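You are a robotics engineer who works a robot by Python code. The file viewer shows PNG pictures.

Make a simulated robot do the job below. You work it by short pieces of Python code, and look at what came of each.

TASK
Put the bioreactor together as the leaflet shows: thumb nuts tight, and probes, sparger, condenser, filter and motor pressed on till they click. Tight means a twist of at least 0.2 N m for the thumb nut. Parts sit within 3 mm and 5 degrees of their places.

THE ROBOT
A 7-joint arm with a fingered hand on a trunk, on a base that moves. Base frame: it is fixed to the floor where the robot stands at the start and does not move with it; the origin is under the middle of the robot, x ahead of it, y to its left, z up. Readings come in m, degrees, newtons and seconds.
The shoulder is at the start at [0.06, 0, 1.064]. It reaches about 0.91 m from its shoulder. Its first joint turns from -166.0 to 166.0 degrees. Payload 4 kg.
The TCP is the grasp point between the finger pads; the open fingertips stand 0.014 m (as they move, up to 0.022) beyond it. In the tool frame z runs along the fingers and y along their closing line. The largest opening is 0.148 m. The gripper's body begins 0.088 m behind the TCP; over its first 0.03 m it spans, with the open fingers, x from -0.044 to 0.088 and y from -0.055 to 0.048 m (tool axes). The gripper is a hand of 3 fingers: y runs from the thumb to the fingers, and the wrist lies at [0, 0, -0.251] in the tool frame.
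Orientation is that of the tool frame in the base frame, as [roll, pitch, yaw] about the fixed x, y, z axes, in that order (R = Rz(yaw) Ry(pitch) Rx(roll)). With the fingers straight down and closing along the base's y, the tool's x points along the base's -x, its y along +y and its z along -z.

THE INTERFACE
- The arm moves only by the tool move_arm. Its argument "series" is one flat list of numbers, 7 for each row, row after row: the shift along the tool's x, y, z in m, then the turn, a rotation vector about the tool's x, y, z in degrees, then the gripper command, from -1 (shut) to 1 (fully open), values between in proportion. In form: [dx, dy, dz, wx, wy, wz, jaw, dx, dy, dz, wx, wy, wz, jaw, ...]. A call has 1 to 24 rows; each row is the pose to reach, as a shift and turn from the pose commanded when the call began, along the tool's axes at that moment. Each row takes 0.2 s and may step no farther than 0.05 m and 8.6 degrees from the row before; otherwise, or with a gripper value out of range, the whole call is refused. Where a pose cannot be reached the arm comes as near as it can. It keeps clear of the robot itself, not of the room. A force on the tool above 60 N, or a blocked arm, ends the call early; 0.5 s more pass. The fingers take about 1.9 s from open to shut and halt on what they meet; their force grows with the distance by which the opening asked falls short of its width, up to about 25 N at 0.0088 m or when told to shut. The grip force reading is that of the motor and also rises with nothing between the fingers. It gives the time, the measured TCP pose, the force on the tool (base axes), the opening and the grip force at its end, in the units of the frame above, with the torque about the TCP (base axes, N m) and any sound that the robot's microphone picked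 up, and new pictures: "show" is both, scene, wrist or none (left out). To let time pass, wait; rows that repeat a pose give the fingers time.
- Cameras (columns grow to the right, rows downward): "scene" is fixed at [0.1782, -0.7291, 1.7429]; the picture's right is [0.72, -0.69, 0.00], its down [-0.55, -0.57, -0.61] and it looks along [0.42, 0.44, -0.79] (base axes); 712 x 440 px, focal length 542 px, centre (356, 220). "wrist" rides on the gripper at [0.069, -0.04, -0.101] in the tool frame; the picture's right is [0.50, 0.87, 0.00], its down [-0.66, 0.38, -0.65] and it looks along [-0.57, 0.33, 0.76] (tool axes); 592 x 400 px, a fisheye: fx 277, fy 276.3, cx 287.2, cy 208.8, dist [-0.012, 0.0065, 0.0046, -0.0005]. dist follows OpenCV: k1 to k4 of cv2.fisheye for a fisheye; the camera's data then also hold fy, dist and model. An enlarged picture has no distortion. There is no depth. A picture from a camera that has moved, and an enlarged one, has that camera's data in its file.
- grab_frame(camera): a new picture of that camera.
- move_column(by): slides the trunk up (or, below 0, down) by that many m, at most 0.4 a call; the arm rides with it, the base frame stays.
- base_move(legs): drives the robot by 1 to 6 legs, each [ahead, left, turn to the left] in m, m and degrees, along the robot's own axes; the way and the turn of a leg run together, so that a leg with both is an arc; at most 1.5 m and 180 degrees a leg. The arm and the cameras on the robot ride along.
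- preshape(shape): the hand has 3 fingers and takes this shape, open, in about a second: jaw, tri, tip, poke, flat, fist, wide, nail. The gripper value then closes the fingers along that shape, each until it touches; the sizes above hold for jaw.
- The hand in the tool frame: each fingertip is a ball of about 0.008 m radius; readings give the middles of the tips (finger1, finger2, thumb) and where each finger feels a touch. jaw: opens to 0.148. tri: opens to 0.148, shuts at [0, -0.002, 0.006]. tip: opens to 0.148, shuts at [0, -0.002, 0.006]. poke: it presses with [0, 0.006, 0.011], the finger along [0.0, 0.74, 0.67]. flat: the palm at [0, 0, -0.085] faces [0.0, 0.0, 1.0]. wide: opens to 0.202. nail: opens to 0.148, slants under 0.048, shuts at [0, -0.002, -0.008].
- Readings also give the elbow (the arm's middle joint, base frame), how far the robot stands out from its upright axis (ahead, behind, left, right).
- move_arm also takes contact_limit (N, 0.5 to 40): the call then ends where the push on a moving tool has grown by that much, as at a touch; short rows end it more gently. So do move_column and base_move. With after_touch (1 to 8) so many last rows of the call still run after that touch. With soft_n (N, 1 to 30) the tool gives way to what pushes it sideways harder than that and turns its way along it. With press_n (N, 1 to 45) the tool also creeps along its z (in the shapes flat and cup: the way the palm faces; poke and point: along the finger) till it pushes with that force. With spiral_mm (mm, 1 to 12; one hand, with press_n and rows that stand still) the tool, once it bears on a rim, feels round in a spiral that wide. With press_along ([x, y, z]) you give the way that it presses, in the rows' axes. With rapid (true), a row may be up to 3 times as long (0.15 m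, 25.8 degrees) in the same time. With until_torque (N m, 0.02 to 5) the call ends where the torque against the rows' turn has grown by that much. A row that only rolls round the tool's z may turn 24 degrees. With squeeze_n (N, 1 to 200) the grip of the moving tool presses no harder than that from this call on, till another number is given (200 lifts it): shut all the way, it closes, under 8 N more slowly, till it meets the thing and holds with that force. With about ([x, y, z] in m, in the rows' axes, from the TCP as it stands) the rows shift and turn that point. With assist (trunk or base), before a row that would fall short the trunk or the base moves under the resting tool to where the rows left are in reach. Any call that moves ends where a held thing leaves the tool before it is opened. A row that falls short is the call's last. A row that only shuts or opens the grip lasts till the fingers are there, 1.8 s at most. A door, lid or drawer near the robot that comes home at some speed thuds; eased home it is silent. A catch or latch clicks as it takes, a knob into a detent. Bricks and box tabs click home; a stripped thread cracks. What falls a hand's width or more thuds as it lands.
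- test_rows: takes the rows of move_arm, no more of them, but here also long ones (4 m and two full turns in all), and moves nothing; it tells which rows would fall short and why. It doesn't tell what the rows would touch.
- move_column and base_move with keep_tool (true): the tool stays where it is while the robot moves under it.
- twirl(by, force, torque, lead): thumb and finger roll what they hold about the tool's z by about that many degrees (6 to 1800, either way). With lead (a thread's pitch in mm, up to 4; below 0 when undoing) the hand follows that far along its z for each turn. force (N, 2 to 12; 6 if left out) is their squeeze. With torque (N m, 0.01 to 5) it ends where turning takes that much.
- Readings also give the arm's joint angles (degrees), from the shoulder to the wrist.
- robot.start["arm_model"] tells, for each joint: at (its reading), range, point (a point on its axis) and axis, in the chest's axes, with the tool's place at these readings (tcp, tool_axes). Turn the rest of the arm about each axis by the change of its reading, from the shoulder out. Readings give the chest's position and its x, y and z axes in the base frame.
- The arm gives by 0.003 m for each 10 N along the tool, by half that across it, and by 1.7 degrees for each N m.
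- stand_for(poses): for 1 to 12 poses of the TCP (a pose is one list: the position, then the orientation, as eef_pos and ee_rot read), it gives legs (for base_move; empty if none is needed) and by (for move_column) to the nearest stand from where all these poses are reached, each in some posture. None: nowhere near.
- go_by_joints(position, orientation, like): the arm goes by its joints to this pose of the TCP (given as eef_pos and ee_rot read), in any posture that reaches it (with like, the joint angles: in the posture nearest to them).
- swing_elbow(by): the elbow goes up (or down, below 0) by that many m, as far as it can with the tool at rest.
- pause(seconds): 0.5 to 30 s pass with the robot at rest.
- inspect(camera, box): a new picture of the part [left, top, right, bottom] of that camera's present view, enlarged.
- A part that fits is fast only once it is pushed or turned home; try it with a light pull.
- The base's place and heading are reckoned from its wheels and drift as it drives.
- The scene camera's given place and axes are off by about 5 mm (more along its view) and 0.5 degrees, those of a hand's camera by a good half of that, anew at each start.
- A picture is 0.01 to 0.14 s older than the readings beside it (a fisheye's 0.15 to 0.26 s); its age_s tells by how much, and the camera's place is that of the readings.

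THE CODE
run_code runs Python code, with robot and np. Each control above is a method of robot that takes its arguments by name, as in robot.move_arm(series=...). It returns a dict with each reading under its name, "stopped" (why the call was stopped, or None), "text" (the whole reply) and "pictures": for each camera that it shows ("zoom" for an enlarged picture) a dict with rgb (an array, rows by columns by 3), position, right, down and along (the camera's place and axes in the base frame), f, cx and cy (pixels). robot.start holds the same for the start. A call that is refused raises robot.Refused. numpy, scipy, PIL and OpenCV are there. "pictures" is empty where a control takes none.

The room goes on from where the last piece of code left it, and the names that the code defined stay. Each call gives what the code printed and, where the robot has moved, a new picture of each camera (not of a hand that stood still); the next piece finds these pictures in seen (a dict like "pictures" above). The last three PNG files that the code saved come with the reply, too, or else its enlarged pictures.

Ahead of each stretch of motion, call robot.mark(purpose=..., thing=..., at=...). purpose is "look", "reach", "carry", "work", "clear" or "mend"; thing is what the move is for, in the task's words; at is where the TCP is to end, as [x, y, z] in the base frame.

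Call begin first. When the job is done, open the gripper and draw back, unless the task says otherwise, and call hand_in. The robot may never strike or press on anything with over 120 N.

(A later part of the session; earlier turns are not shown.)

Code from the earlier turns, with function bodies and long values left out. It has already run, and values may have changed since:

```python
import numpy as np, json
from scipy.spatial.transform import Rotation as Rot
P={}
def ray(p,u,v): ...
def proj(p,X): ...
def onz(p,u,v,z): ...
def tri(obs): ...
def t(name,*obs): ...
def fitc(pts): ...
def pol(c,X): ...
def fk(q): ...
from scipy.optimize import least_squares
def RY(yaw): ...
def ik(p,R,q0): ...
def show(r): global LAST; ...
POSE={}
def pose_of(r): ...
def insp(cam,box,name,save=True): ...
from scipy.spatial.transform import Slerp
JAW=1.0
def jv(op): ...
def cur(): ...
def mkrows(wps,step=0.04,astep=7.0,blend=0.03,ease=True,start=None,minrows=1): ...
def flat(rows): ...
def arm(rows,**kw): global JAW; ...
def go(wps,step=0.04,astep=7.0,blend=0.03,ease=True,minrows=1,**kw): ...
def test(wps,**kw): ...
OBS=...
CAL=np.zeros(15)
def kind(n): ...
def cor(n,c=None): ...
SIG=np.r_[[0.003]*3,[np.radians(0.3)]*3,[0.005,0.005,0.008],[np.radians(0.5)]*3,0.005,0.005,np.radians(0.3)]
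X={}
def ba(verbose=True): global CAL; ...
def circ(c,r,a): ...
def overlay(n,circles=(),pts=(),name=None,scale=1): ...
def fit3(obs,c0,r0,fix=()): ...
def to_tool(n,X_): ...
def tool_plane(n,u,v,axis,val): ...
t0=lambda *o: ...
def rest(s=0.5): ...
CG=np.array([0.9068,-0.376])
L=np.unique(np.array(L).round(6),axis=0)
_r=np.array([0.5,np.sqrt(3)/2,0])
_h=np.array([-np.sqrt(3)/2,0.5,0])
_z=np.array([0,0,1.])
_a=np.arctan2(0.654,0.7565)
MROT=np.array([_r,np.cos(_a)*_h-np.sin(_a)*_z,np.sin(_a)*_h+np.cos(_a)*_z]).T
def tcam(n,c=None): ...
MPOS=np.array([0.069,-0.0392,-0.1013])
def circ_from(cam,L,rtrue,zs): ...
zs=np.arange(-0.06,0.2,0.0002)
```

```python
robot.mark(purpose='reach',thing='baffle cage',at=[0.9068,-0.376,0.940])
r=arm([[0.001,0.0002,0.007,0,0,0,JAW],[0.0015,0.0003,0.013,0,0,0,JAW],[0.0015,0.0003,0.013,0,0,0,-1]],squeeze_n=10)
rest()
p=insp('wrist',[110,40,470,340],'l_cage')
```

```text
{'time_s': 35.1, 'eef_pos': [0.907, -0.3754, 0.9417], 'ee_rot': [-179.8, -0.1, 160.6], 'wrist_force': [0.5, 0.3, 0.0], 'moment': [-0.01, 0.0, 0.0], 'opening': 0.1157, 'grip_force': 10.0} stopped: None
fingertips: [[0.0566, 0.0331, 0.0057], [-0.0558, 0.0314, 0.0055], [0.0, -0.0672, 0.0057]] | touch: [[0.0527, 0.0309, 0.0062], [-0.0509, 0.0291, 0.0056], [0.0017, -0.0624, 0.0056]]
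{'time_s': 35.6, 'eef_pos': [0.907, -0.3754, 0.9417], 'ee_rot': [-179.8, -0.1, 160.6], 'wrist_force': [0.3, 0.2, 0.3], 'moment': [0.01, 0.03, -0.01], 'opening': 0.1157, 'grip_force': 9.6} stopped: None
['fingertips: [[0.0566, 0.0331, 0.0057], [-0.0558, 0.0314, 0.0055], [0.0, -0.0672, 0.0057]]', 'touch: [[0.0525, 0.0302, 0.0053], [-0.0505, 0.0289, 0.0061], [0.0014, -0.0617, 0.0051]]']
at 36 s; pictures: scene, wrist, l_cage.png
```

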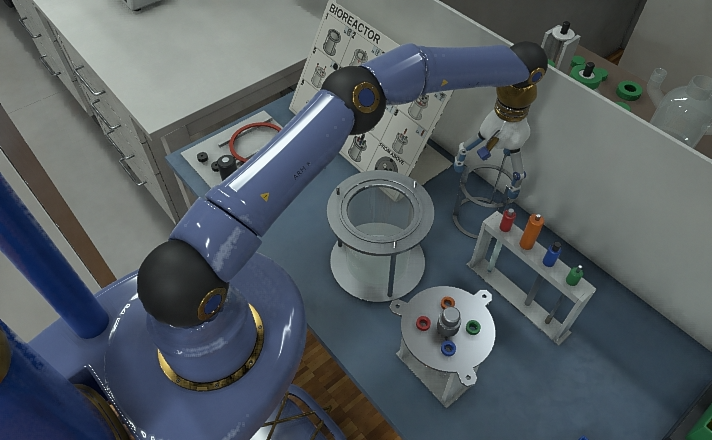

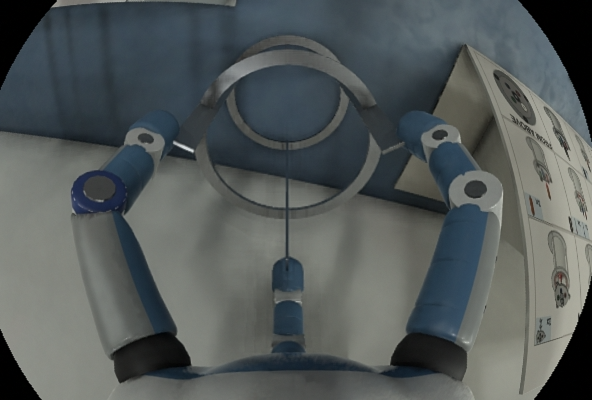

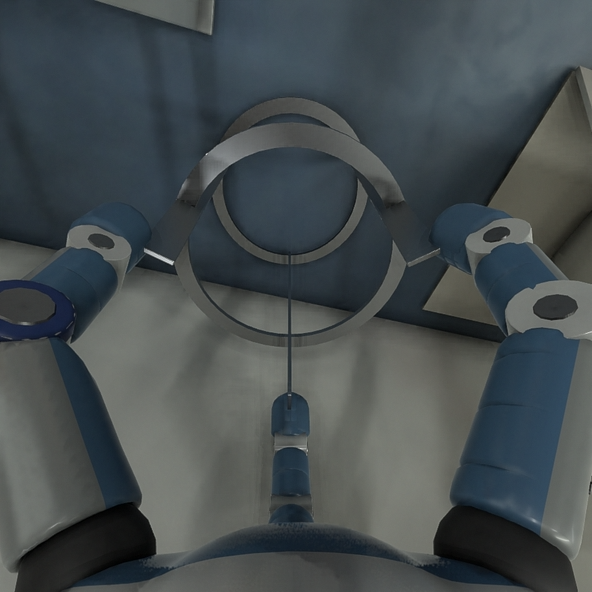

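```python
def cage_state(n):
    return n
print('inner',circ_from(tcam('l_cage'),[(173,263),(408,264),(290,394)],0.048,zs))
print('bottom',circ_from(tcam('l_cage'),[(291,97),(290,265),(213,195),(367,195)],0.060,zs))
robot.mark(purpose='carry',thing='baffle cage',at=[0.90,-0.372,0.972])
r=go([([0.906,-0.375,0.955],None,None),([0.90,-0.372,0.972],None,None)],step=0.012)
rest(1.0)
p=insp('wrist',[110,40,470,340],'m_cage')
```

```text
inner (array([ 0.0033, -0.0026]), np.float64(0.0024), np.float64(0.0), [np.float64(-89.9), np.float64(30.1), np.float64(149.9)])
bottom (array([ 0.0024, -0.002 ]), np.float64(0.1592), np.float64(0.0006), [np.float64(-29.6), np.float64(149.8), np.float64(-120.7)])
{'time_s': 37.0, 'eef_pos': [0.8996, -0.3722, 0.9723], 'ee_rot': [-179.9, 0.0, 160.6], 'wrist_force': [-0.2, 0.0, -1.8], 'moment': [0.04, 0.04, -0.01], 'opening': 0.1152, 'grip_force': 9.8} stopped: None
fingertips: [[0.0566, 0.0331, 0.0057], [-0.0558, 0.0314, 0.0055], [0.0, -0.0672, 0.0057]] | touch: [[0.0532, 0.0302, 0.006], [-0.0509, 0.0289, 0.0073], [0.0009, -0.062, 0.0052]]
{'time_s': 38.0, 'eef_pos': [0.8995, -0.3722, 0.9721], 'ee_rot': [-179.9, -0.1, 160.6], 'wrist_force': [0.1, 0.0, -2.7], 'moment': [0.02, 0.02, 0.04], 'opening': 0.1152, 'grip_force': 9.8} stopped: None
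['fingertips: [[0.0566, 0.0331, 0.0057], [-0.0558, 0.0314, 0.0055], [0.0, -0.0672, 0.0057]]', 'touch: [[0.0531, 0.0298, 0.0058], [-0.0519, 0.0286, 0.006], [0.0006, -0.0618, 0.0049]]']
at 38 s; pictures: scene, wrist, m_cage.png
```

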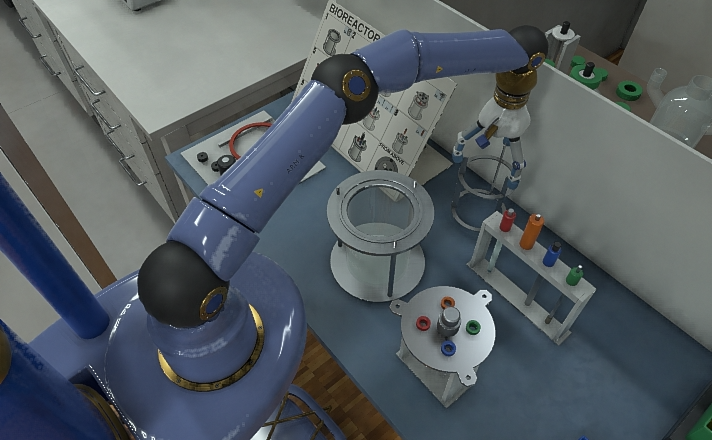

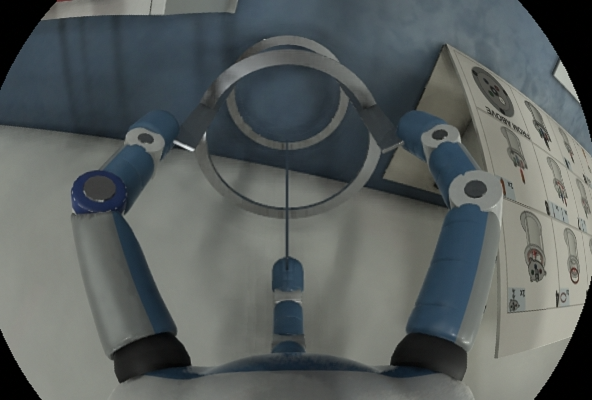

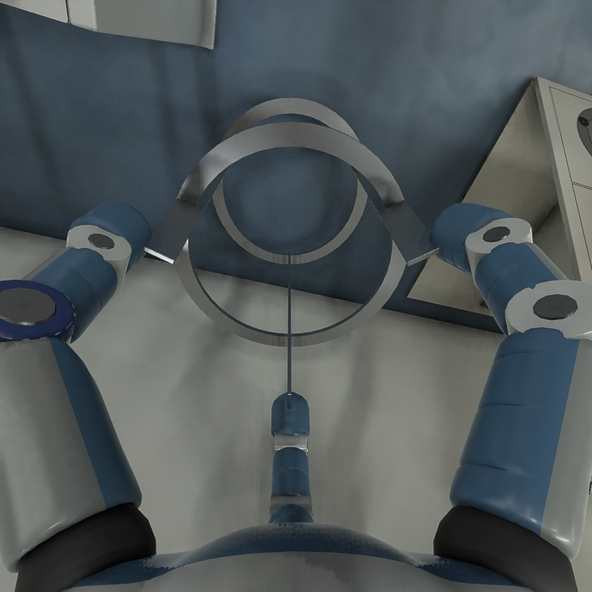

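```python
HPRI=[(_h@(MROT@CAL[:3]))+0.0022,0.0005];ZPRI=[_z@(MROT@CAL[:3]),0.0015]
print(MROT@CAL[:3],HPRI,ZPRI)
def ba(verbose=True):
    global CAL
    names=list(OBS);x0=np.concatenate([CAL]+[tri([(cor(a),u,v) for a,u,v in OBS[n]])[0] for n in names])
    # one small pose error per wrist standpoint
    grp={};gi={}
    for n in names:
        for a,u,v in OBS[n]:
            if kind(a)!='s': gi[a]=grp.setdefault(tuple(np.round(P[a]['position'],5)),len(grp))
    n0=len(x0);x0=np.r_[x0,np.zeros(6*len(grp))];GS=np.tile(np.r_[[0.0008]*3,[np.radians(0.08)]*3],len(grp))
    def res(x,det=False):
        c=x[:15];cams={};m=MROT@c[:3];out=[c/SIG,x[n0:]/GS,[(_h@m-HPRI[0])/HPRI[1],(m[2]-ZPRI[0])/ZPRI[1]]];dd=[]
        for i,n in enumerate(names):
            Xp=x[15+3*i:18+3*i]
            for a,u,v in OBS[n]:
                if a not in cams:
                    cc=c.copy()
                    if a in gi: cc[:6]+=x[n0+6*gi[a]:n0+6*gi[a]+6]
                    cams[a]=cor(a,cc)
                p=cams[a];dist=np.linalg.norm(Xp-p['position'])
                s=np.hypot(1.0,0.0002/dist*p['f'])
                e=proj(p,Xp)[0]-[u,v];out.append(e/s);dd.append((n,a,e.round(1)))
        return dd if det else np.concatenate(out)
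    s=least_squares(res,x0,loss='soft_l1',x_scale=np.r_[SIG,[0.003]*(n0-15),GS],max_nfev=30)
    CAL=s.x[:15];cov=np.linalg.pinv(s.jac.T@s.jac);sd=np.sqrt(np.diag(cov))
    for i,n in enumerate(names):
        X[n]=s.x[15+3*i:18+3*i]
        if verbose is True or (verbose and n in verbose): print(n,X[n],(sd[15+3*i:18+3*i]*1000).round(1))
    print('cal mm',(CAL[[0,1,2,6,7,8,12,13]]*1000).round(1),'deg',np.degrees(CAL[[3,4,5,9,10,11,14]]).round(2),'tool',MROT@CAL[:3])
    print('big',[(n,a,[float(k) for k in e]) for n,a,e in res(s.x,True) if np.abs(e).max()>2.5])
ba(['stud1','stud2','stud3','h1','h2','h3','hub'])
VC,r_,_=fitc([X['stud1'],X['stud2'],X['stud3']]);print(VC,r_,[pol(VC,X[k]) for k in ('stud1','stud2','stud3')])
tgt=np.r_[VC,1.135]-RY(145.9)@np.array([0.001,-0.0012,0])
robot.mark(purpose='carry',thing='baffle cage',at=list(tgt))
r=go([([0.865,-0.355,1.08],None,None),([0.84,-0.345,1.165],155,None),([tgt[0],tgt[1],1.165],145.9,None),(tgt,None,None)],step=0.03,blend=0.025)
rest()
p=insp('wrist',[190,15,390,215],'n_cage')
p=insp('scene',[320,130,460,260],'n_s')
```

```text
[ 0.0032 -0.0037 -0.0002] [np.float64(-0.0024029014101328524), 0.0005] [np.float64(-0.00022674513119299772), 0.0015]
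stud1 [ 0.622  -0.22    0.9749] [1.4 1.7 2.3]
stud2 [ 0.7421 -0.3075  0.9757] [2.  1.8 2.8]
stud3 [ 0.6118 -0.3799  0.9743] [1.3 1.4 2.2]
h1 [ 0.5369 -0.4613  0.9429] [1.1 1.4 2.1]
h2 [ 0.6565 -0.5485  0.9445] [1.4 1.3 2.2]
h3 [ 0.5267 -0.6204  0.9442] [1.3 1.5 2.3]
hub [ 0.5688 -0.5434  0.9859] [1.3 1.4 2.1]
cal mm [-0.7 -1.8 -1.9  6.   0.7  0.7  3.8 -4.9] deg [ 0.34 -0.02 -0.07  0.07 -0.11 -0.4   0.08] tool [ 0.0019 -0.0019 -0.0002]
big []
[ 0.654  -0.3023] 0.08829091477791795 [(np.float64(0.0883), np.float64(111.3)), (np.float64(0.0883), np.float64(-3.4)), (np.float64(0.0883), np.float64(-118.5))]
{'time_s': 41.9, 'eef_pos': [0.6558, -0.3005, 1.1389], 'ee_rot': [179.8, -0.2, 145.5], 'wrist_force': [-0.1, -0.2, 0.9], 'moment': [0.0, 0.01, 0.01], 'opening': 0.076, 'grip_force': 0.1} stopped: stopped in row 16: the held thing left the tool; the commanded pose is now the measured one
fingertips: [[0.0359, 0.0197, 0.0065], [-0.0331, 0.0191, 0.0062], [-0.0006, -0.0529, 0.0058]] | stopped in row 16: the held thing left the tool; the commanded pose is now the measured one
{'time_s': 42.4, 'eef_pos': [0.6558, -0.3005, 1.1387], 'ee_rot': [179.8, -0.1, 145.5], 'wrist_force': [-0.1, 0.8, 0.5], 'moment': [-0.03, 0.01, -0.02], 'opening': 0.0621, 'grip_force': 0.0} stopped: None
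['fingertips: [[0.0287, 0.0167, 0.0063], [-0.0274, 0.0162, 0.0056], [-0.0002, -0.0444, 0.0059]]']
at 43 s; pictures: scene, wrist, n_cage.png, n_s.png
```

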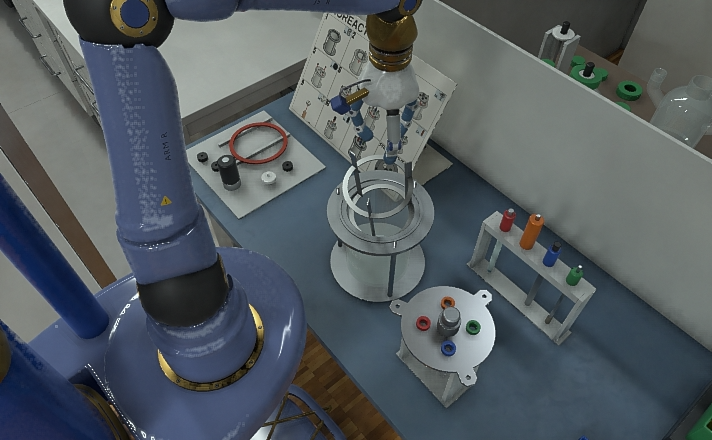

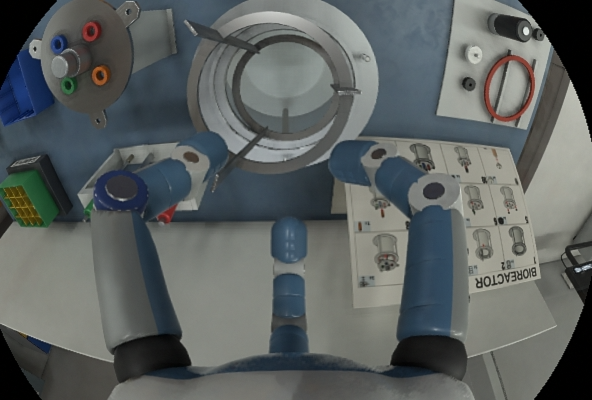

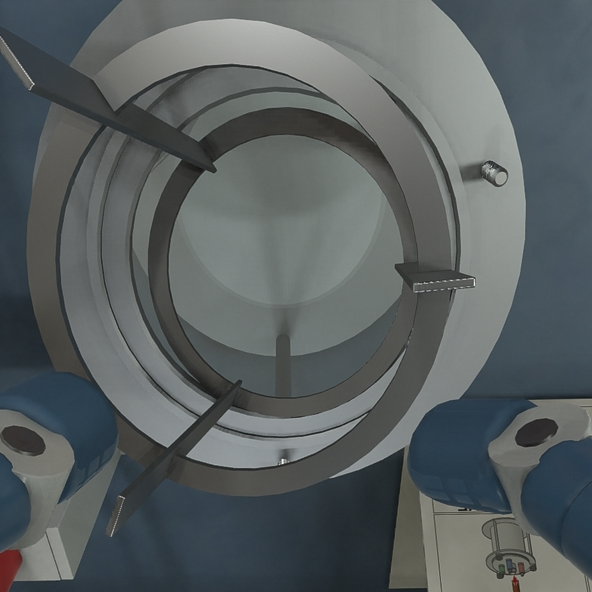

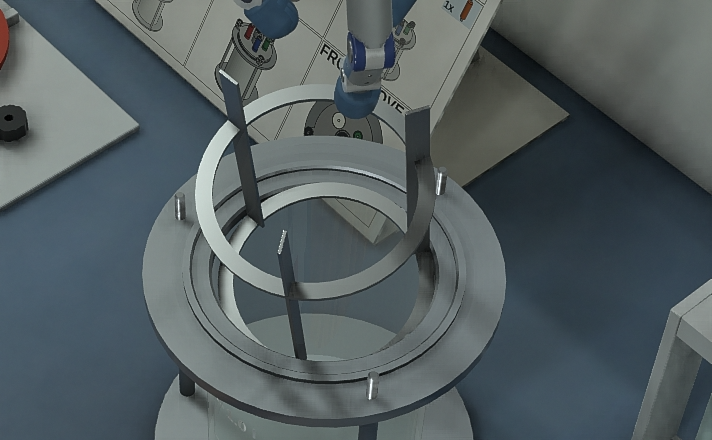

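```python
a=P['n_s']['rgb'].astype(int)
rest()
p=insp('scene',[320,130,460,260],'o_s')
print((np.abs(p['rgb'].astype(int)-a).max(2)>30).sum())
p=insp('wrist',[175,0,385,210],'o_cage')
```

```text
{'time_s': 44.9, 'eef_pos': [0.6557, -0.3005, 1.1387], 'ee_rot': [179.8, -0.1, 145.5], 'wrist_force': [0.1, 0.3, -0.2], 'moment': [-0.01, 0.0, -0.01], 'opening': 0.0, 'grip_force': 5.5} stopped: None
['fingertips: [[0.0066, 0.0036, 0.0078], [-0.007, 0.0031, 0.0077], [0.0001, -0.0094, 0.0069]]']
7407
at 45 s; pictures: scene, wrist, o_s.png, o_cage.png
```

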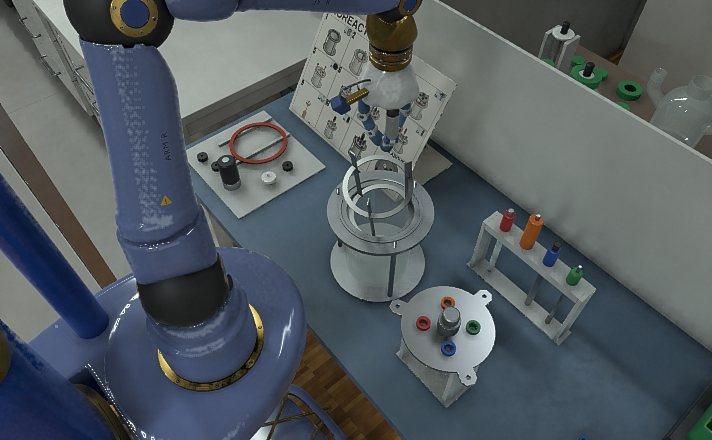

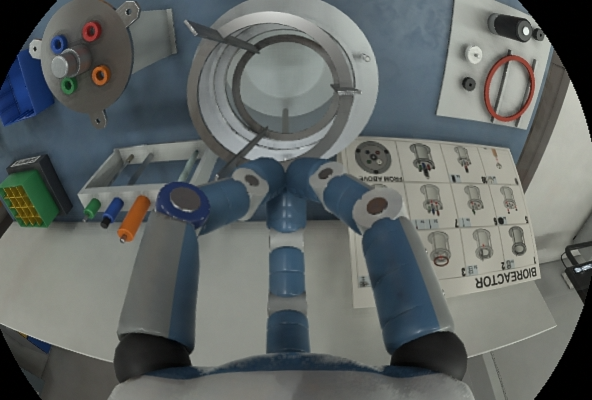

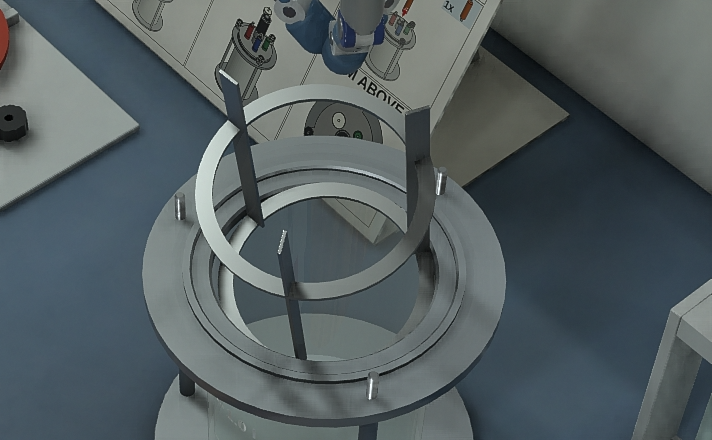

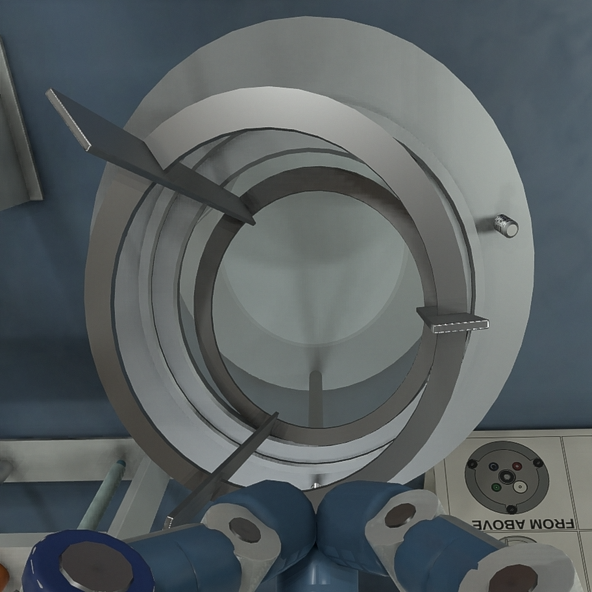

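```python
HC=0.159
def cage_pts(x):
    R=Rot.from_rotvec(x[3:6]).as_matrix();return R,x[:3]
def bl(k,r,z): a=np.radians(120*k);return np.array([r*np.cos(a),r*np.sin(a),z])
# blades: B(0), A(1), C(2) counter-clockwise from above
cobs=[('n_cage',bl(0,.06,HC),475,283),('n_cage',bl(0,.048,HC),416,287),('n_cage',bl(2,.06,HC),110,534),('n_cage',bl(2,.048,HC),122,497),('n_cage',bl(1,.048,HC),30,88),
('o_cage',bl(1,.06,HC),49,92),('o_cage',bl(1,.048,HC),88,148),('o_cage',bl(0,.06,HC),489,325),('o_cage',bl(0,.048,HC),431,327),
('o_cage',bl(1,.048,0.001),255,223),('o_cage',bl(2,.048,0.001),277,413),('o_cage',bl(0,.048,0.001),417,309),
('o_s',bl(0,.06,HC),221,70),('o_s',bl(0,.048,HC),237,84),('o_s',bl(1,.06,HC),281,253),('o_s',bl(1,.048,HC),285,231),('o_s',bl(2,.06,HC),429,108),('o_s',bl(2,.048,HC),406,112),('o_s',bl(0,.048,0.001),264,227)]
def fitcage(cobs,x0):
    def res(x):
        R,t_=cage_pts(x);return np.concatenate([proj(cor(n),R@q+t_)[0]-[u,v] for n,q,u,v in cobs])
    s=least_squares(res,x0,loss='soft_l1',x_scale=[.001]*3+[.01]*3);R,t_=cage_pts(s.x)
    print('res',s.fun.round(1));print('base',t_,'axis',R[:,2],'tilt',np.degrees(np.arccos(R[2,2])))
    for k in range(3): print(k,R@bl(k,.054,HC)+t_,'bottom',R@bl(k,.06,0)+t_,'ang',np.degrees(np.arctan2(*(R@bl(k,1,0))[1::-1])))
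    return R,t_,s.x
RC,TCG,xc=fitcage(cobs,np.r_[0.654,-0.30,0.94,0,0,np.radians(85)])
print('flange',fit3({'o_cage':[(305,16),(535,280),(160,103),(450,85),(480,430)],'o_s':[(142,272),(506,272),(325,416),(325,136)]},[0.654,-0.302,0.957],0.1))
print(onz(cor('o_cage'),510,229,0.975),X['stud1'])
```

```text
res [-1.3 -1.  -3.   0.8 -1.7  1.2 -0.2 -0.7  1.3  0.3 -0.6 -0.5  0.9  1.
 -1.5 -1.5  1.8  1.7 -0.2  1.2  0.8 -1.4 -0.4  0.1 -1.7 -0.  -0.2 -0.
 -2.2 -0.9 -0.2 -1.6 -0.9 -2.  -1.8  1.  -1.9  0.2]
base [ 0.6564 -0.3012  0.9441] axis [-0.2321 -0.1131  0.9661] tilt 14.96447086459593
0 [ 0.617  -0.2655  1.1034] bottom [ 0.6537 -0.2416  0.9504] ang 92.66932610627337
1 [ 0.5754 -0.347   1.0839] bottom [ 0.6073 -0.3321  0.9287] ang -147.84987187774158
2 [ 0.6662 -0.3451  1.1059] bottom [ 0.7083 -0.3299  0.9532] ang -28.99205059841497
flange (array([ 0.6569, -0.3007,  0.9539,  0.1   ]), np.float64(14.8))
[ 0.6205 -0.2213  0.975 ] [ 0.622  -0.22    0.9749]
at 45 s; pictures: none, as the robot has not moved
```

```python
def blade_frame(RC,TCG,k,depth):
    ax=RC[:,2];rad=RC@bl(k,1,0);Rt=np.array([-rad,np.cross(-ax,-rad),-ax]).T
    return RC@bl(k,.054,HC)+TCG-ax*(depth-0.006)+Rt@[0,0.002,0],Rt
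pg,Rg=blade_frame(RC,TCG,2,0.009);print(pg,Rot.from_matrix(Rg).as_euler('xyz',degrees=True))
pa=pg+RC[:,2]*0.028
robot.mark(purpose='mend',thing='baffle cage',at=list(pg))
r=go([(pa+[0,0,0.004],Rg,jv(0.04)),(pa,None,None)],step=0.02,astep=5,squeeze_n=200)
rest()
p=insp('wrist',[170,20,410,260],'q_cage')
p=insp('scene',[320,110,460,240],'q_s')
```

```text
[ 0.6678 -0.343   1.1034] [167.7927   8.722  151.0079]
{'time_s': 46.4, 'eef_pos': [0.6637, -0.3471, 1.1298], 'ee_rot': [167.9, 8.7, 151.0], 'wrist_force': [-0.4, -0.1, -0.4], 'moment': [-0.03, -0.04, 0.03], 'opening': 0.0386, 'grip_force': 0.0} stopped: None
fingertips: [[0.0228, 0.0127, 0.0058], [-0.0228, 0.0141, 0.0056], [-0.0009, -0.0268, 0.0063]]
{'time_s': 46.9, 'eef_pos': [0.6637, -0.3472, 1.1298], 'ee_rot': [167.9, 8.7, 151.0], 'wrist_force': [0.1, 0.9, 0.3], 'moment': [-0.01, 0.01, 0.01], 'opening': 0.0399, 'grip_force': 0.1} stopped: None
['fingertips: [[0.0239, 0.014, 0.0063], [-0.0238, 0.0137, 0.0062], [-0.0004, -0.0278, 0.0066]]']
at 47 s; pictures: scene, wrist, q_cage.png, q_s.png
```

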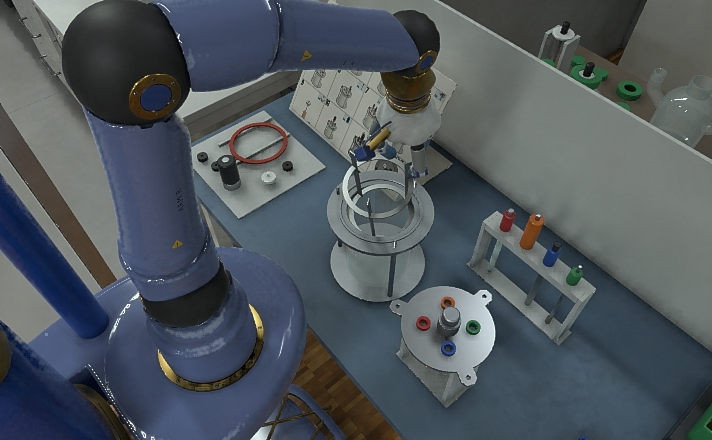

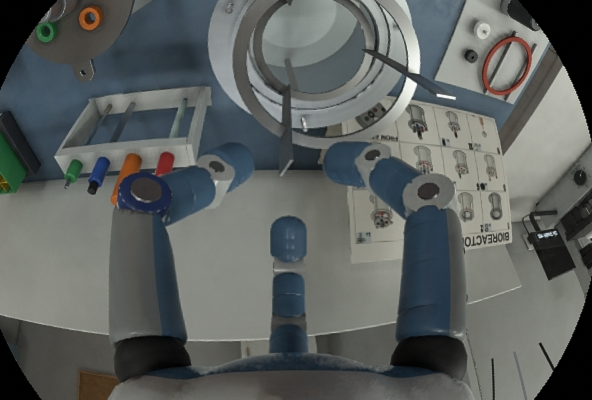

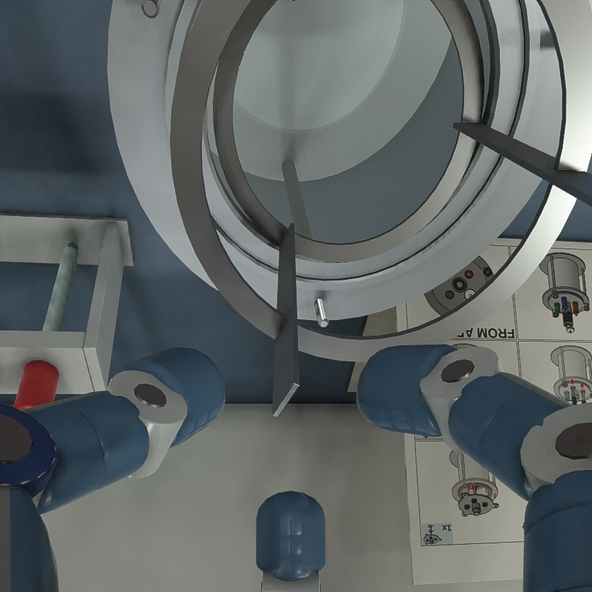

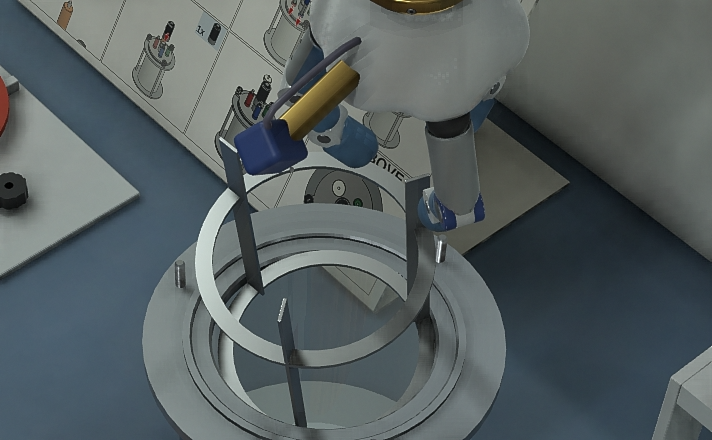

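```python
cobs2=cobs+[('q_cage',bl(2,.06,HC),276,415),('q_cage',bl(2,.048,HC),297,385),('q_cage',bl(2,.048,0.001),292,225),('q_cage',bl(0,.048,0.001),455,125)]
RC,TCG,xc=fitcage(cobs2,xc)
p0,R0=cur()
for r_ in (0.06,0.048): print('model in tool',R0.T@(RC@bl(2,r_,HC)+TCG-p0))
for z in (0.021,0.024,0.027):
    a_,b_=onz(tcam('q_cage'),276,415,z),onz(tcam('q_cage'),297,385,z);print(a_,b_,np.linalg.norm(a_-b_))
print(tri([(cor('q_cage'),276,415),(cor('o_s'),429,108),(cor('n_cage'),110,534)]),tri([(cor('q_cage'),297,385),(cor('o_s'),406,112),(cor('n_cage'),122,497)]))
```

```text
res [-0.4 -1.4 -2.3  0.5 -1.6  2.3 -0.1  0.2  1.1  0.4 -0.8 -0.4  0.7  1.1
 -0.7 -1.8  2.4  1.5 -0.4  2.7  0.8 -0.1 -0.4  1.2 -2.1 -0.3 -0.6 -0.4
 -2.2 -1.3 -0.2 -2.  -1.2 -3.  -2.1  0.1 -1.3 -0.6 -1.1 -0.6 -0.8 -2.7
  1.  -2.5 -1.9 -1.9]
base [ 0.6569 -0.3013  0.9446] axis [-0.2354 -0.1122  0.9654] tilt 15.113898127752757
0 [ 0.6169 -0.2654  1.1037] bottom [ 0.654  -0.2416  0.9508] ang 92.74816677972345
1 [ 0.5754 -0.3469  1.0841] bottom [ 0.6079 -0.3322  0.929 ] ang -147.7474931578728
2 [ 0.6662 -0.3449  1.1065] bottom [ 0.7088 -0.3299  0.9539] ang -28.93932789739885
model in tool [-0.0035 -0.0017  0.0234]
model in tool [ 0.0085 -0.0017  0.0234]
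[-0.0016 -0.0031  0.021 ] [ 0.0096 -0.003   0.021 ] 0.011171608711768673
[-0.0034 -0.0022  0.024 ] [ 0.0081 -0.002   0.024 ] 0.01144512026143393
[-0.0052 -0.0013  0.027 ] [ 0.0066 -0.0011  0.027 ] 0.011718631811099165
(array([ 0.6722, -0.3478,  1.1058]), [1.0, 0.7, 0.3]) (array([ 0.6618, -0.3421,  1.1052]), [0.5, 0.4, 0.6])
at 47 s; pictures: none, as the robot has not moved
```

```python
robot.mark(purpose='mend',thing='baffle cage',at=[0.668,-0.343,1.103])
r=arm([[0.001,0,0.009,0,0,0,jv(0.035)],[0.0022,0,0.021,0,0,0,jv(0.028)],[0.0024,0,0.0275,0,0,0,jv(0.022)],[0.0024,0,0.0275,0,0,0,-1]])
rest()
p=insp('wrist',[170,20,410,260],'r_cage')
p=insp('scene',[320,110,460,240],'r_s')
```

```text
{'time_s': 50.0, 'eef_pos': [0.6659, -0.3426, 1.1042], 'ee_rot': [168.0, 8.7, 151.0], 'wrist_force': [0.1, -0.2, 0.1], 'moment': [-0.04, 0.03, 0.0], 'opening': 0.0022, 'grip_force': 17.3} stopped: None
fingertips: [[0.0068, 0.0042, 0.0058], [-0.0049, 0.0052, 0.0036], [-0.0004, -0.0079, 0.0052]] | touch: [[0.0036, 0.0016, 0.005], [-0.002, 0.0017, 0.0039], [-0.0002, -0.0028, 0.0054]]
{'time_s': 50.5, 'eef_pos': [0.6659, -0.3426, 1.1041], 'ee_rot': [168.0, 8.7, 151.0], 'wrist_force': [-0.9, 0.8, -0.6], 'moment': [-0.01, 0.01, -0.01], 'opening': 0.0022, 'grip_force': 17.7} stopped: None
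['fingertips: [[0.0068, 0.0042, 0.0058], [-0.0049, 0.0052, 0.0036], [-0.0004, -0.0079, 0.0052]]', 'touch: [[0.002, 0.0009, 0.0044], [-0.0016, 0.0018, 0.0047], [0.0003, -0.0033, 0.0065]]']
at 51 s; pictures: scene, wrist, r_cage.png, r_s.png
```

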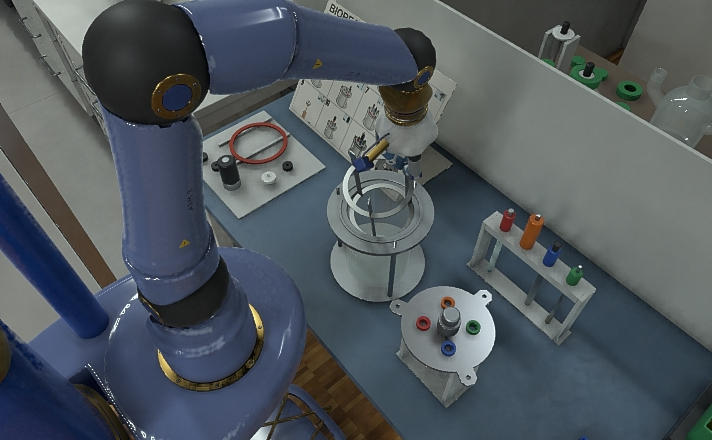

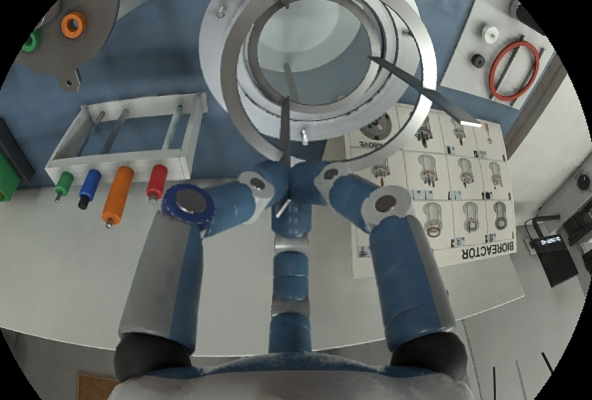

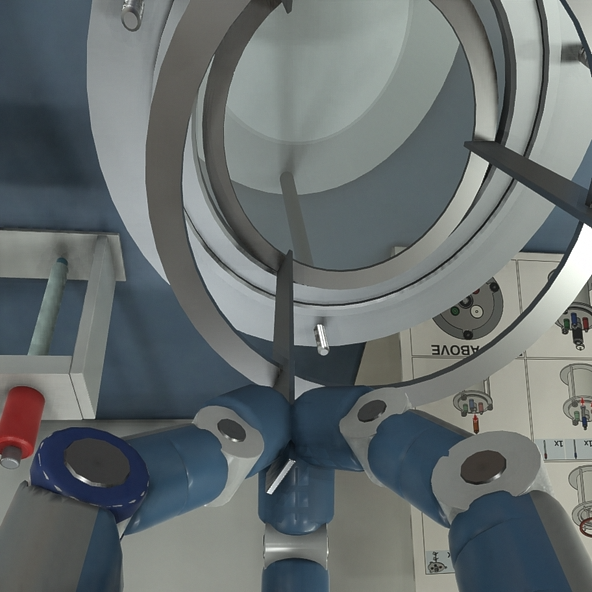

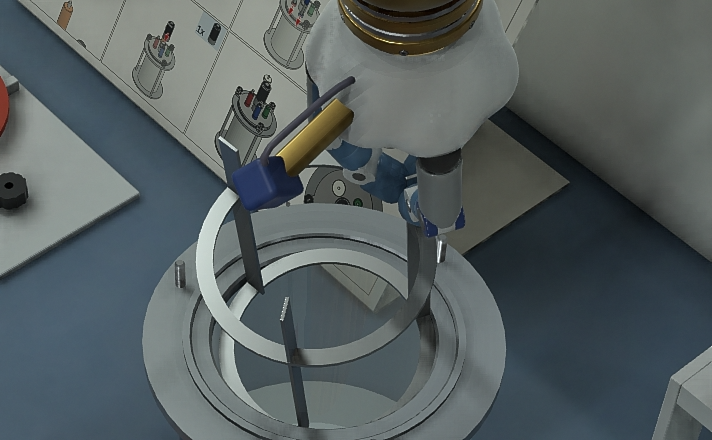

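```python
p0,R0=cur()
Gp=RC.T@(p0-TCG);GR=RC.T@R0
print('blade top in tool',R0.T@(RC@bl(2,.054,HC)+TCG-p0))
RC1=Rot.from_euler('z',116,degrees=True).as_matrix();TC1=np.array([0.6538,-0.3025,0.935])
sl=Slerp([0,1],Rot.from_matrix([RC,RC1]))
rows=[]
for s in np.linspace(0,1,11)[1:]:
    Rc=sl(s).as_matrix();tc=TCG+(TC1-TCG)*s
    p=tc+Rc@Gp;R=Rc@GR
    rows.append(list(R0.T@(p-p0))+list(Rot.from_matrix(R0.T@R).as_rotvec(degrees=True))+[-1])
print(p,Rot.from_matrix(R).as_euler('xyz',degrees=True))
robot.mark(purpose='mend',thing='baffle cage',at=list(p))
r=arm(rows,contact_limit=7)
rest()
p=insp('wrist',[150,0,440,260],'s_cage')
p=insp('scene',[320,110,460,240],'s_s')
```

```text
blade top in tool [-0.0017 -0.0014 -0.0025]
[ 0.7061 -0.3048  1.0915] [-179.7472   -0.2123  175.8926]
{'time_s': 53.2, 'eef_pos': [0.707, -0.3042, 1.0919], 'ee_rot': [-179.8, 0.1, 176.1], 'wrist_force': [-0.1, -0.2, 0.7], 'moment': [-0.02, 0.01, 0.0], 'opening': 0.0018, 'grip_force': 17.5} stopped: None
fingertips: [[0.0058, 0.0024, 0.0048], [-0.0052, 0.0043, 0.0044], [-0.0004, -0.0079, 0.0052]] | touch: [[0.0019, -0.0006, 0.0054], [-0.0025, 0.0, 0.0037], [-0.0004, -0.003, 0.0057]]
{'time_s': 53.7, 'eef_pos': [0.707, -0.3042, 1.0918], 'ee_rot': [-179.9, 0.2, 176.1], 'wrist_force': [0.2, -0.2, -0.3], 'moment': [0.0, -0.01, -0.03], 'opening': 0.0016, 'grip_force': 17.4} stopped: None
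['fingertips: [[0.0058, 0.0024, 0.0048], [-0.0052, 0.0043, 0.0044], [-0.0004, -0.0079, 0.0052]]', 'touch: [[0.0033, -0.0001, 0.0051], [-0.003, -0.0005, 0.0039], [0.0007, -0.0033, 0.0067]]']
at 54 s; pictures: scene, wrist, s_cage.png, s_s.png
```

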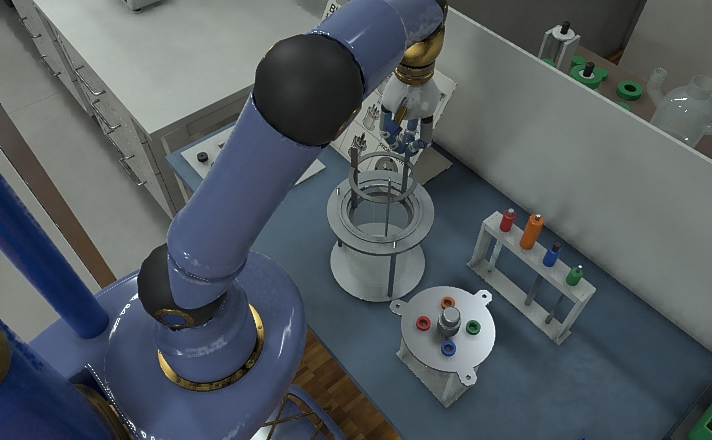

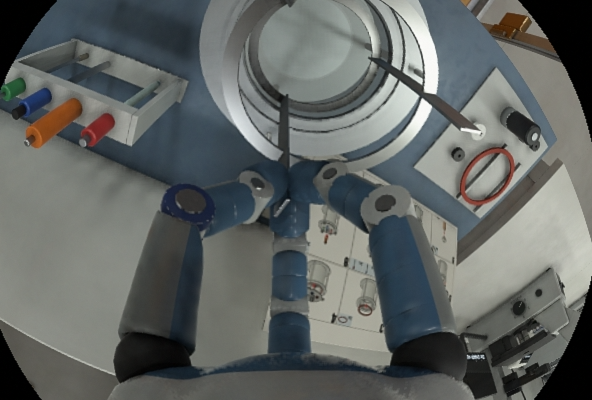

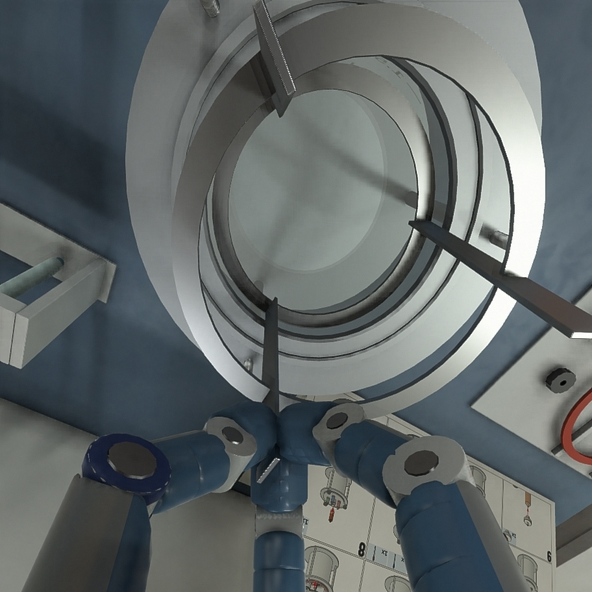

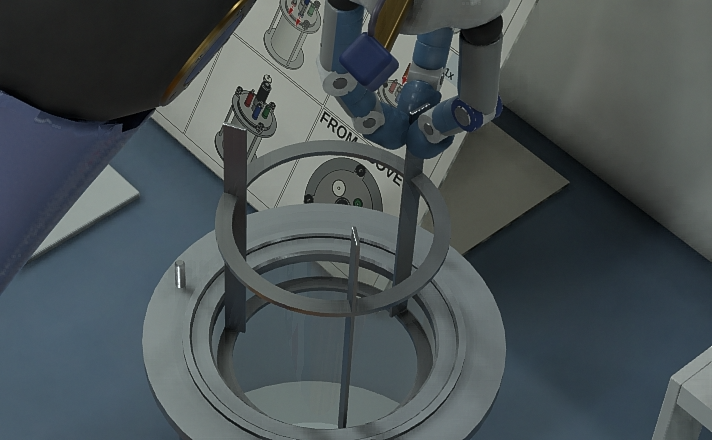

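```python
cobs3=[('s_cage',bl(2,.06,HC),259,481),('s_cage',bl(2,.048,HC),278,459),('s_cage',bl(2,.048,0.001),275,298),('s_cage',bl(0,.048,0.001),410,222),('s_cage',bl(1,.048,0.001),281,116),('s_cage',bl(1,.048,HC),293,93),('s_cage',bl(0,.048,HC),573,335),
('s_s',bl(0,.06,HC),224,125),('s_s',bl(0,.048,HC),246,129),('s_s',bl(1,.06,HC),357,245),('s_s',bl(1,.048,HC),352,228),('s_s',bl(2,.06,HC),429,104),('s_s',bl(2,.048,HC),411,111),('s_s',bl(0,.048,0.001),245,333),('s_s',bl(2,.048,0.001),391,316)]
RC,TCG,xc=fitcage(cobs3,np.r_[0.654,-0.30,0.935,0,0,np.radians(116)])
p0,R0=cur();print('blade top in tool',R0.T@(RC@bl(2,.054,HC)+TCG-p0))
overlay('s_cage',circles=[([*VC,0.956],0.0635),([*VC,0.956],0.1),([*VC,0.79],0.0625)]);overlay('s_s',circles=[([*VC,0.956],0.0635),([*VC,0.956],0.1)])
```

```text
res [-0.4  2.5 -0.3  0.5  0.9 -0.4 -1.5  0.6 -0.1  0.3 -0.3 -0.4 -0.2  0.6
 -1.  -1.  -0.7  1.3 -0.1  0.4  0.5 -1.1 -1.7  0.3 -1.7  3.5  0.1  0.1
 -1.2  1.8]
base [ 0.6549 -0.3035  0.9367] axis [0.004  0.0103 0.9999] tilt 0.6328946714701564
0 [ 0.6332 -0.2527  1.0953] bottom [ 0.6301 -0.2489  0.9362] ang 114.48589052792049
1 [ 0.6242 -0.3458  1.0963] bottom [ 0.6201 -0.3523  0.9373] ang -125.51668428456966
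2 [ 0.7093 -0.307   1.0955] bottom [ 0.7146 -0.3092  0.9365] ang -5.51677563268174
blade top in tool [-0.0025 -0.0027 -0.0037]
at 54 s; pictures: ov_s_cage.png, ov_s_s.png
```

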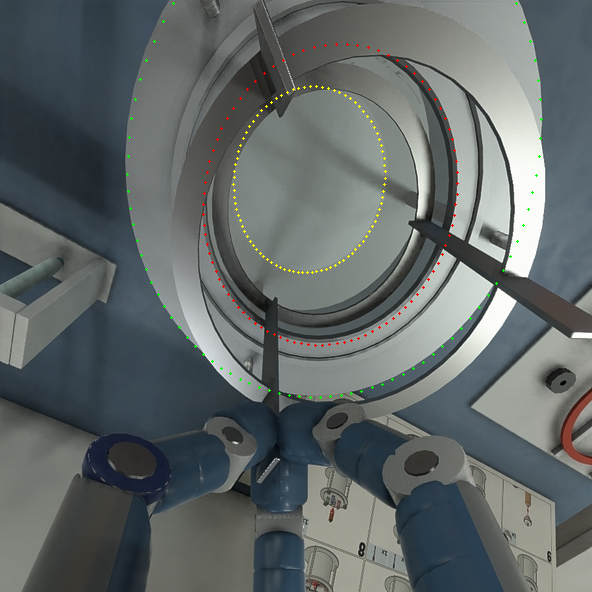

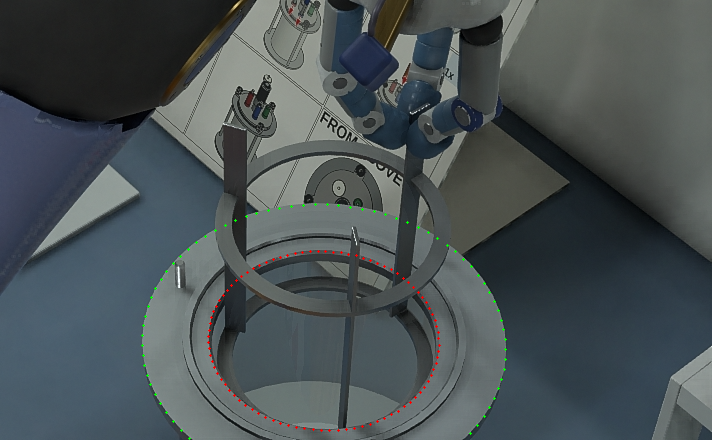

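```python
p0,R0=cur()
robot.mark(purpose='carry',thing='baffle cage',at=[0.7063,-0.3038,0.972])
r=go([([0.7063,-0.3038,1.05],177.4,None),([0.7063,-0.3038,0.969],None,None)],step=0.02,contact_limit=5,ease=False)
rest()
p=insp('wrist',[130,0,460,280],'t_cage')
p=insp('scene',[330,130,450,250],'t_s')
```

```text
{'time_s': 59.1, 'eef_pos': [0.7056, -0.3038, 0.971], 'ee_rot': [179.9, -0.2, 177.0], 'wrist_force': [-1.2, 0.4, 2.3], 'moment': [-0.01, -0.05, 0.08], 'opening': 0.0017, 'grip_force': 23.4} stopped: None
fingertips: [[0.0058, 0.0024, 0.0048], [-0.0058, 0.0027, 0.004], [-0.0004, -0.0079, 0.0052]] | touch: [[0.0028, 0.0, 0.0057], [-0.0049, -0.0003, 0.006], [0.0, -0.0039, 0.0059]]
{'time_s': 59.6, 'eef_pos': [0.7055, -0.3038, 0.9707], 'ee_rot': [179.9, -0.2, 177.0], 'wrist_force': [-0.2, -0.2, 2.2], 'moment': [0.0, -0.05, -0.03], 'opening': 0.0017, 'grip_force': 25.1} stopped: None
['fingertips: [[0.0063, 0.0027, 0.004], [-0.0056, 0.0025, 0.0038], [-0.0004, -0.0079, 0.0052]]', 'touch: [[0.0016, -0.0004, 0.0038], [-0.0048, -0.0003, 0.0051], [0.0004, -0.0038, 0.0061]]']
at 60 s; pictures: scene, wrist, t_cage.png, t_s.png
```

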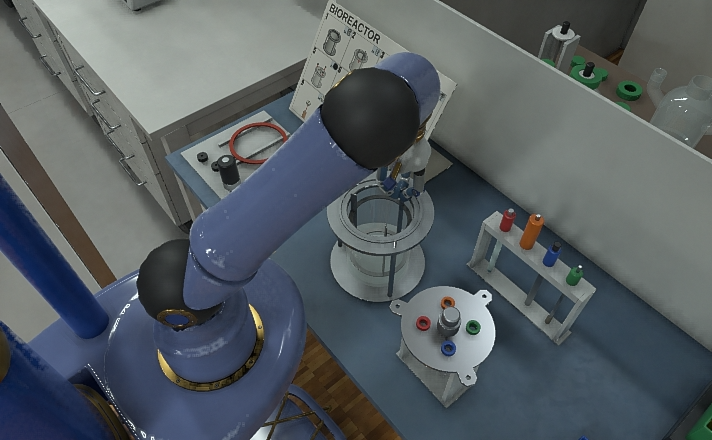

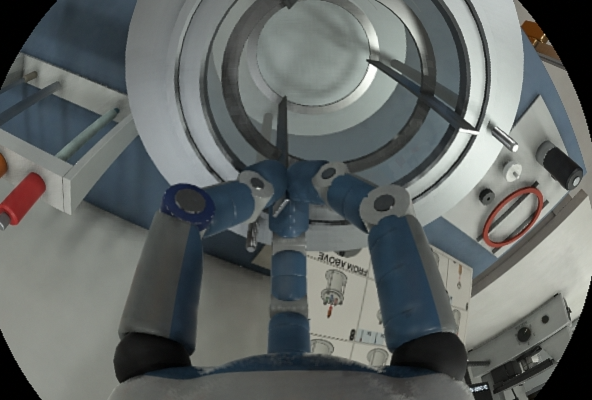

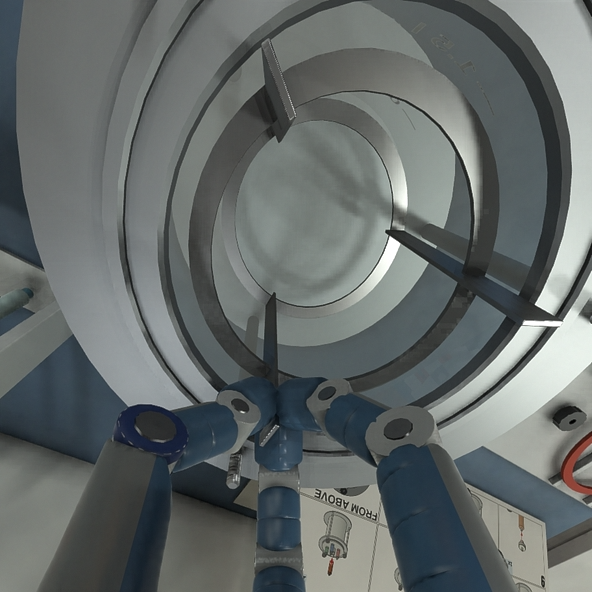

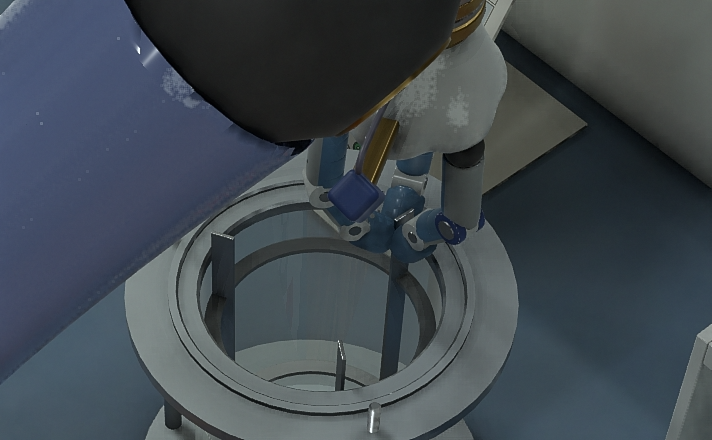

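```python
robot.mark(purpose='clear',thing='baffle cage',at=[0.7055,-0.3038,0.972])
r=arm([[0,0,-0.002,0,0,0,-1],[0,0,-0.002,0,0,0,-1]],squeeze_n=1)
r=arm([[0,0,0,0,0,0,jv(0.009)]])
robot.mark(purpose='clear',thing='baffle cage',at=[0.69,-0.27,1.05])
r=go([([0.7055,-0.3038,1.0],None,jv(0.02)),([0.685,-0.28,1.05],170,jv(0.08))],step=0.03,squeeze_n=200)
rest()
p=insp('wrist',[130,0,400,240],'u_cage')
p=insp('scene',[320,160,440,310],'u_s')
```

```text
{'time_s': 60.5, 'eef_pos': [0.706, -0.3043, 0.9722], 'ee_rot': [180.0, -0.6, 177.1], 'wrist_force': [-2.1, -0.2, -0.2], 'moment': [0.0, -0.02, 0.02], 'opening': 0.0018, 'grip_force': 2.4} stopped: None
fingertips: [[0.0084, 0.004, 0.0053], [-0.0058, 0.004, 0.0055], [-0.0002, -0.0096, 0.0077]] | touch: [[0.0029, -0.0001, 0.0049], [-0.0072, -0.0004, 0.0067], [0.0003, -0.0041, 0.0072]]
{'time_s': 61.8, 'eef_pos': [0.7061, -0.3042, 0.9727], 'ee_rot': [179.8, -0.3, 177.0], 'wrist_force': [0.0, -1.2, 1.8], 'moment': [0.0, -0.02, 0.0], 'opening': 0.0087, 'grip_force': 0.0} stopped: None
mean force: [-0.87, -0.51, 0.49] | fingertips: [[0.0101, 0.0054, 0.0058], [-0.0085, 0.0069, 0.0045], [0.0001, -0.0132, 0.0063]] | touch: [-, [-0.0112, 0.0017, 0.0117], -]
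{'time_s': 64.3, 'eef_pos': [0.6859, -0.2781, 1.0452], 'ee_rot': [-179.8, 0.2, 170.5], 'wrist_force': [0.0, -0.9, 0.3], 'moment': [0.04, 0.02, 0.01], 'opening': 0.0791, 'grip_force': 0.1} stopped: None
fingertips: [[0.041, 0.0236, 0.0058], [-0.0424, 0.0233, 0.006], [0.0, -0.0481, 0.006]]
{'time_s': 64.8, 'eef_pos': [0.6859, -0.2781, 1.0457], 'ee_rot': [-179.8, 0.2, 170.5], 'wrist_force': [0.4, 0.4, 1.1], 'moment': [-0.03, 0.0, -0.04], 'opening': 0.0791, 'grip_force': 0.0} stopped: None
['fingertips: [[0.041, 0.0236, 0.0058], [-0.0424, 0.0233, 0.006], [0.0, -0.0481, 0.006]]']
at 65 s; pictures: scene, wrist, u_cage.png, u_s.png
```

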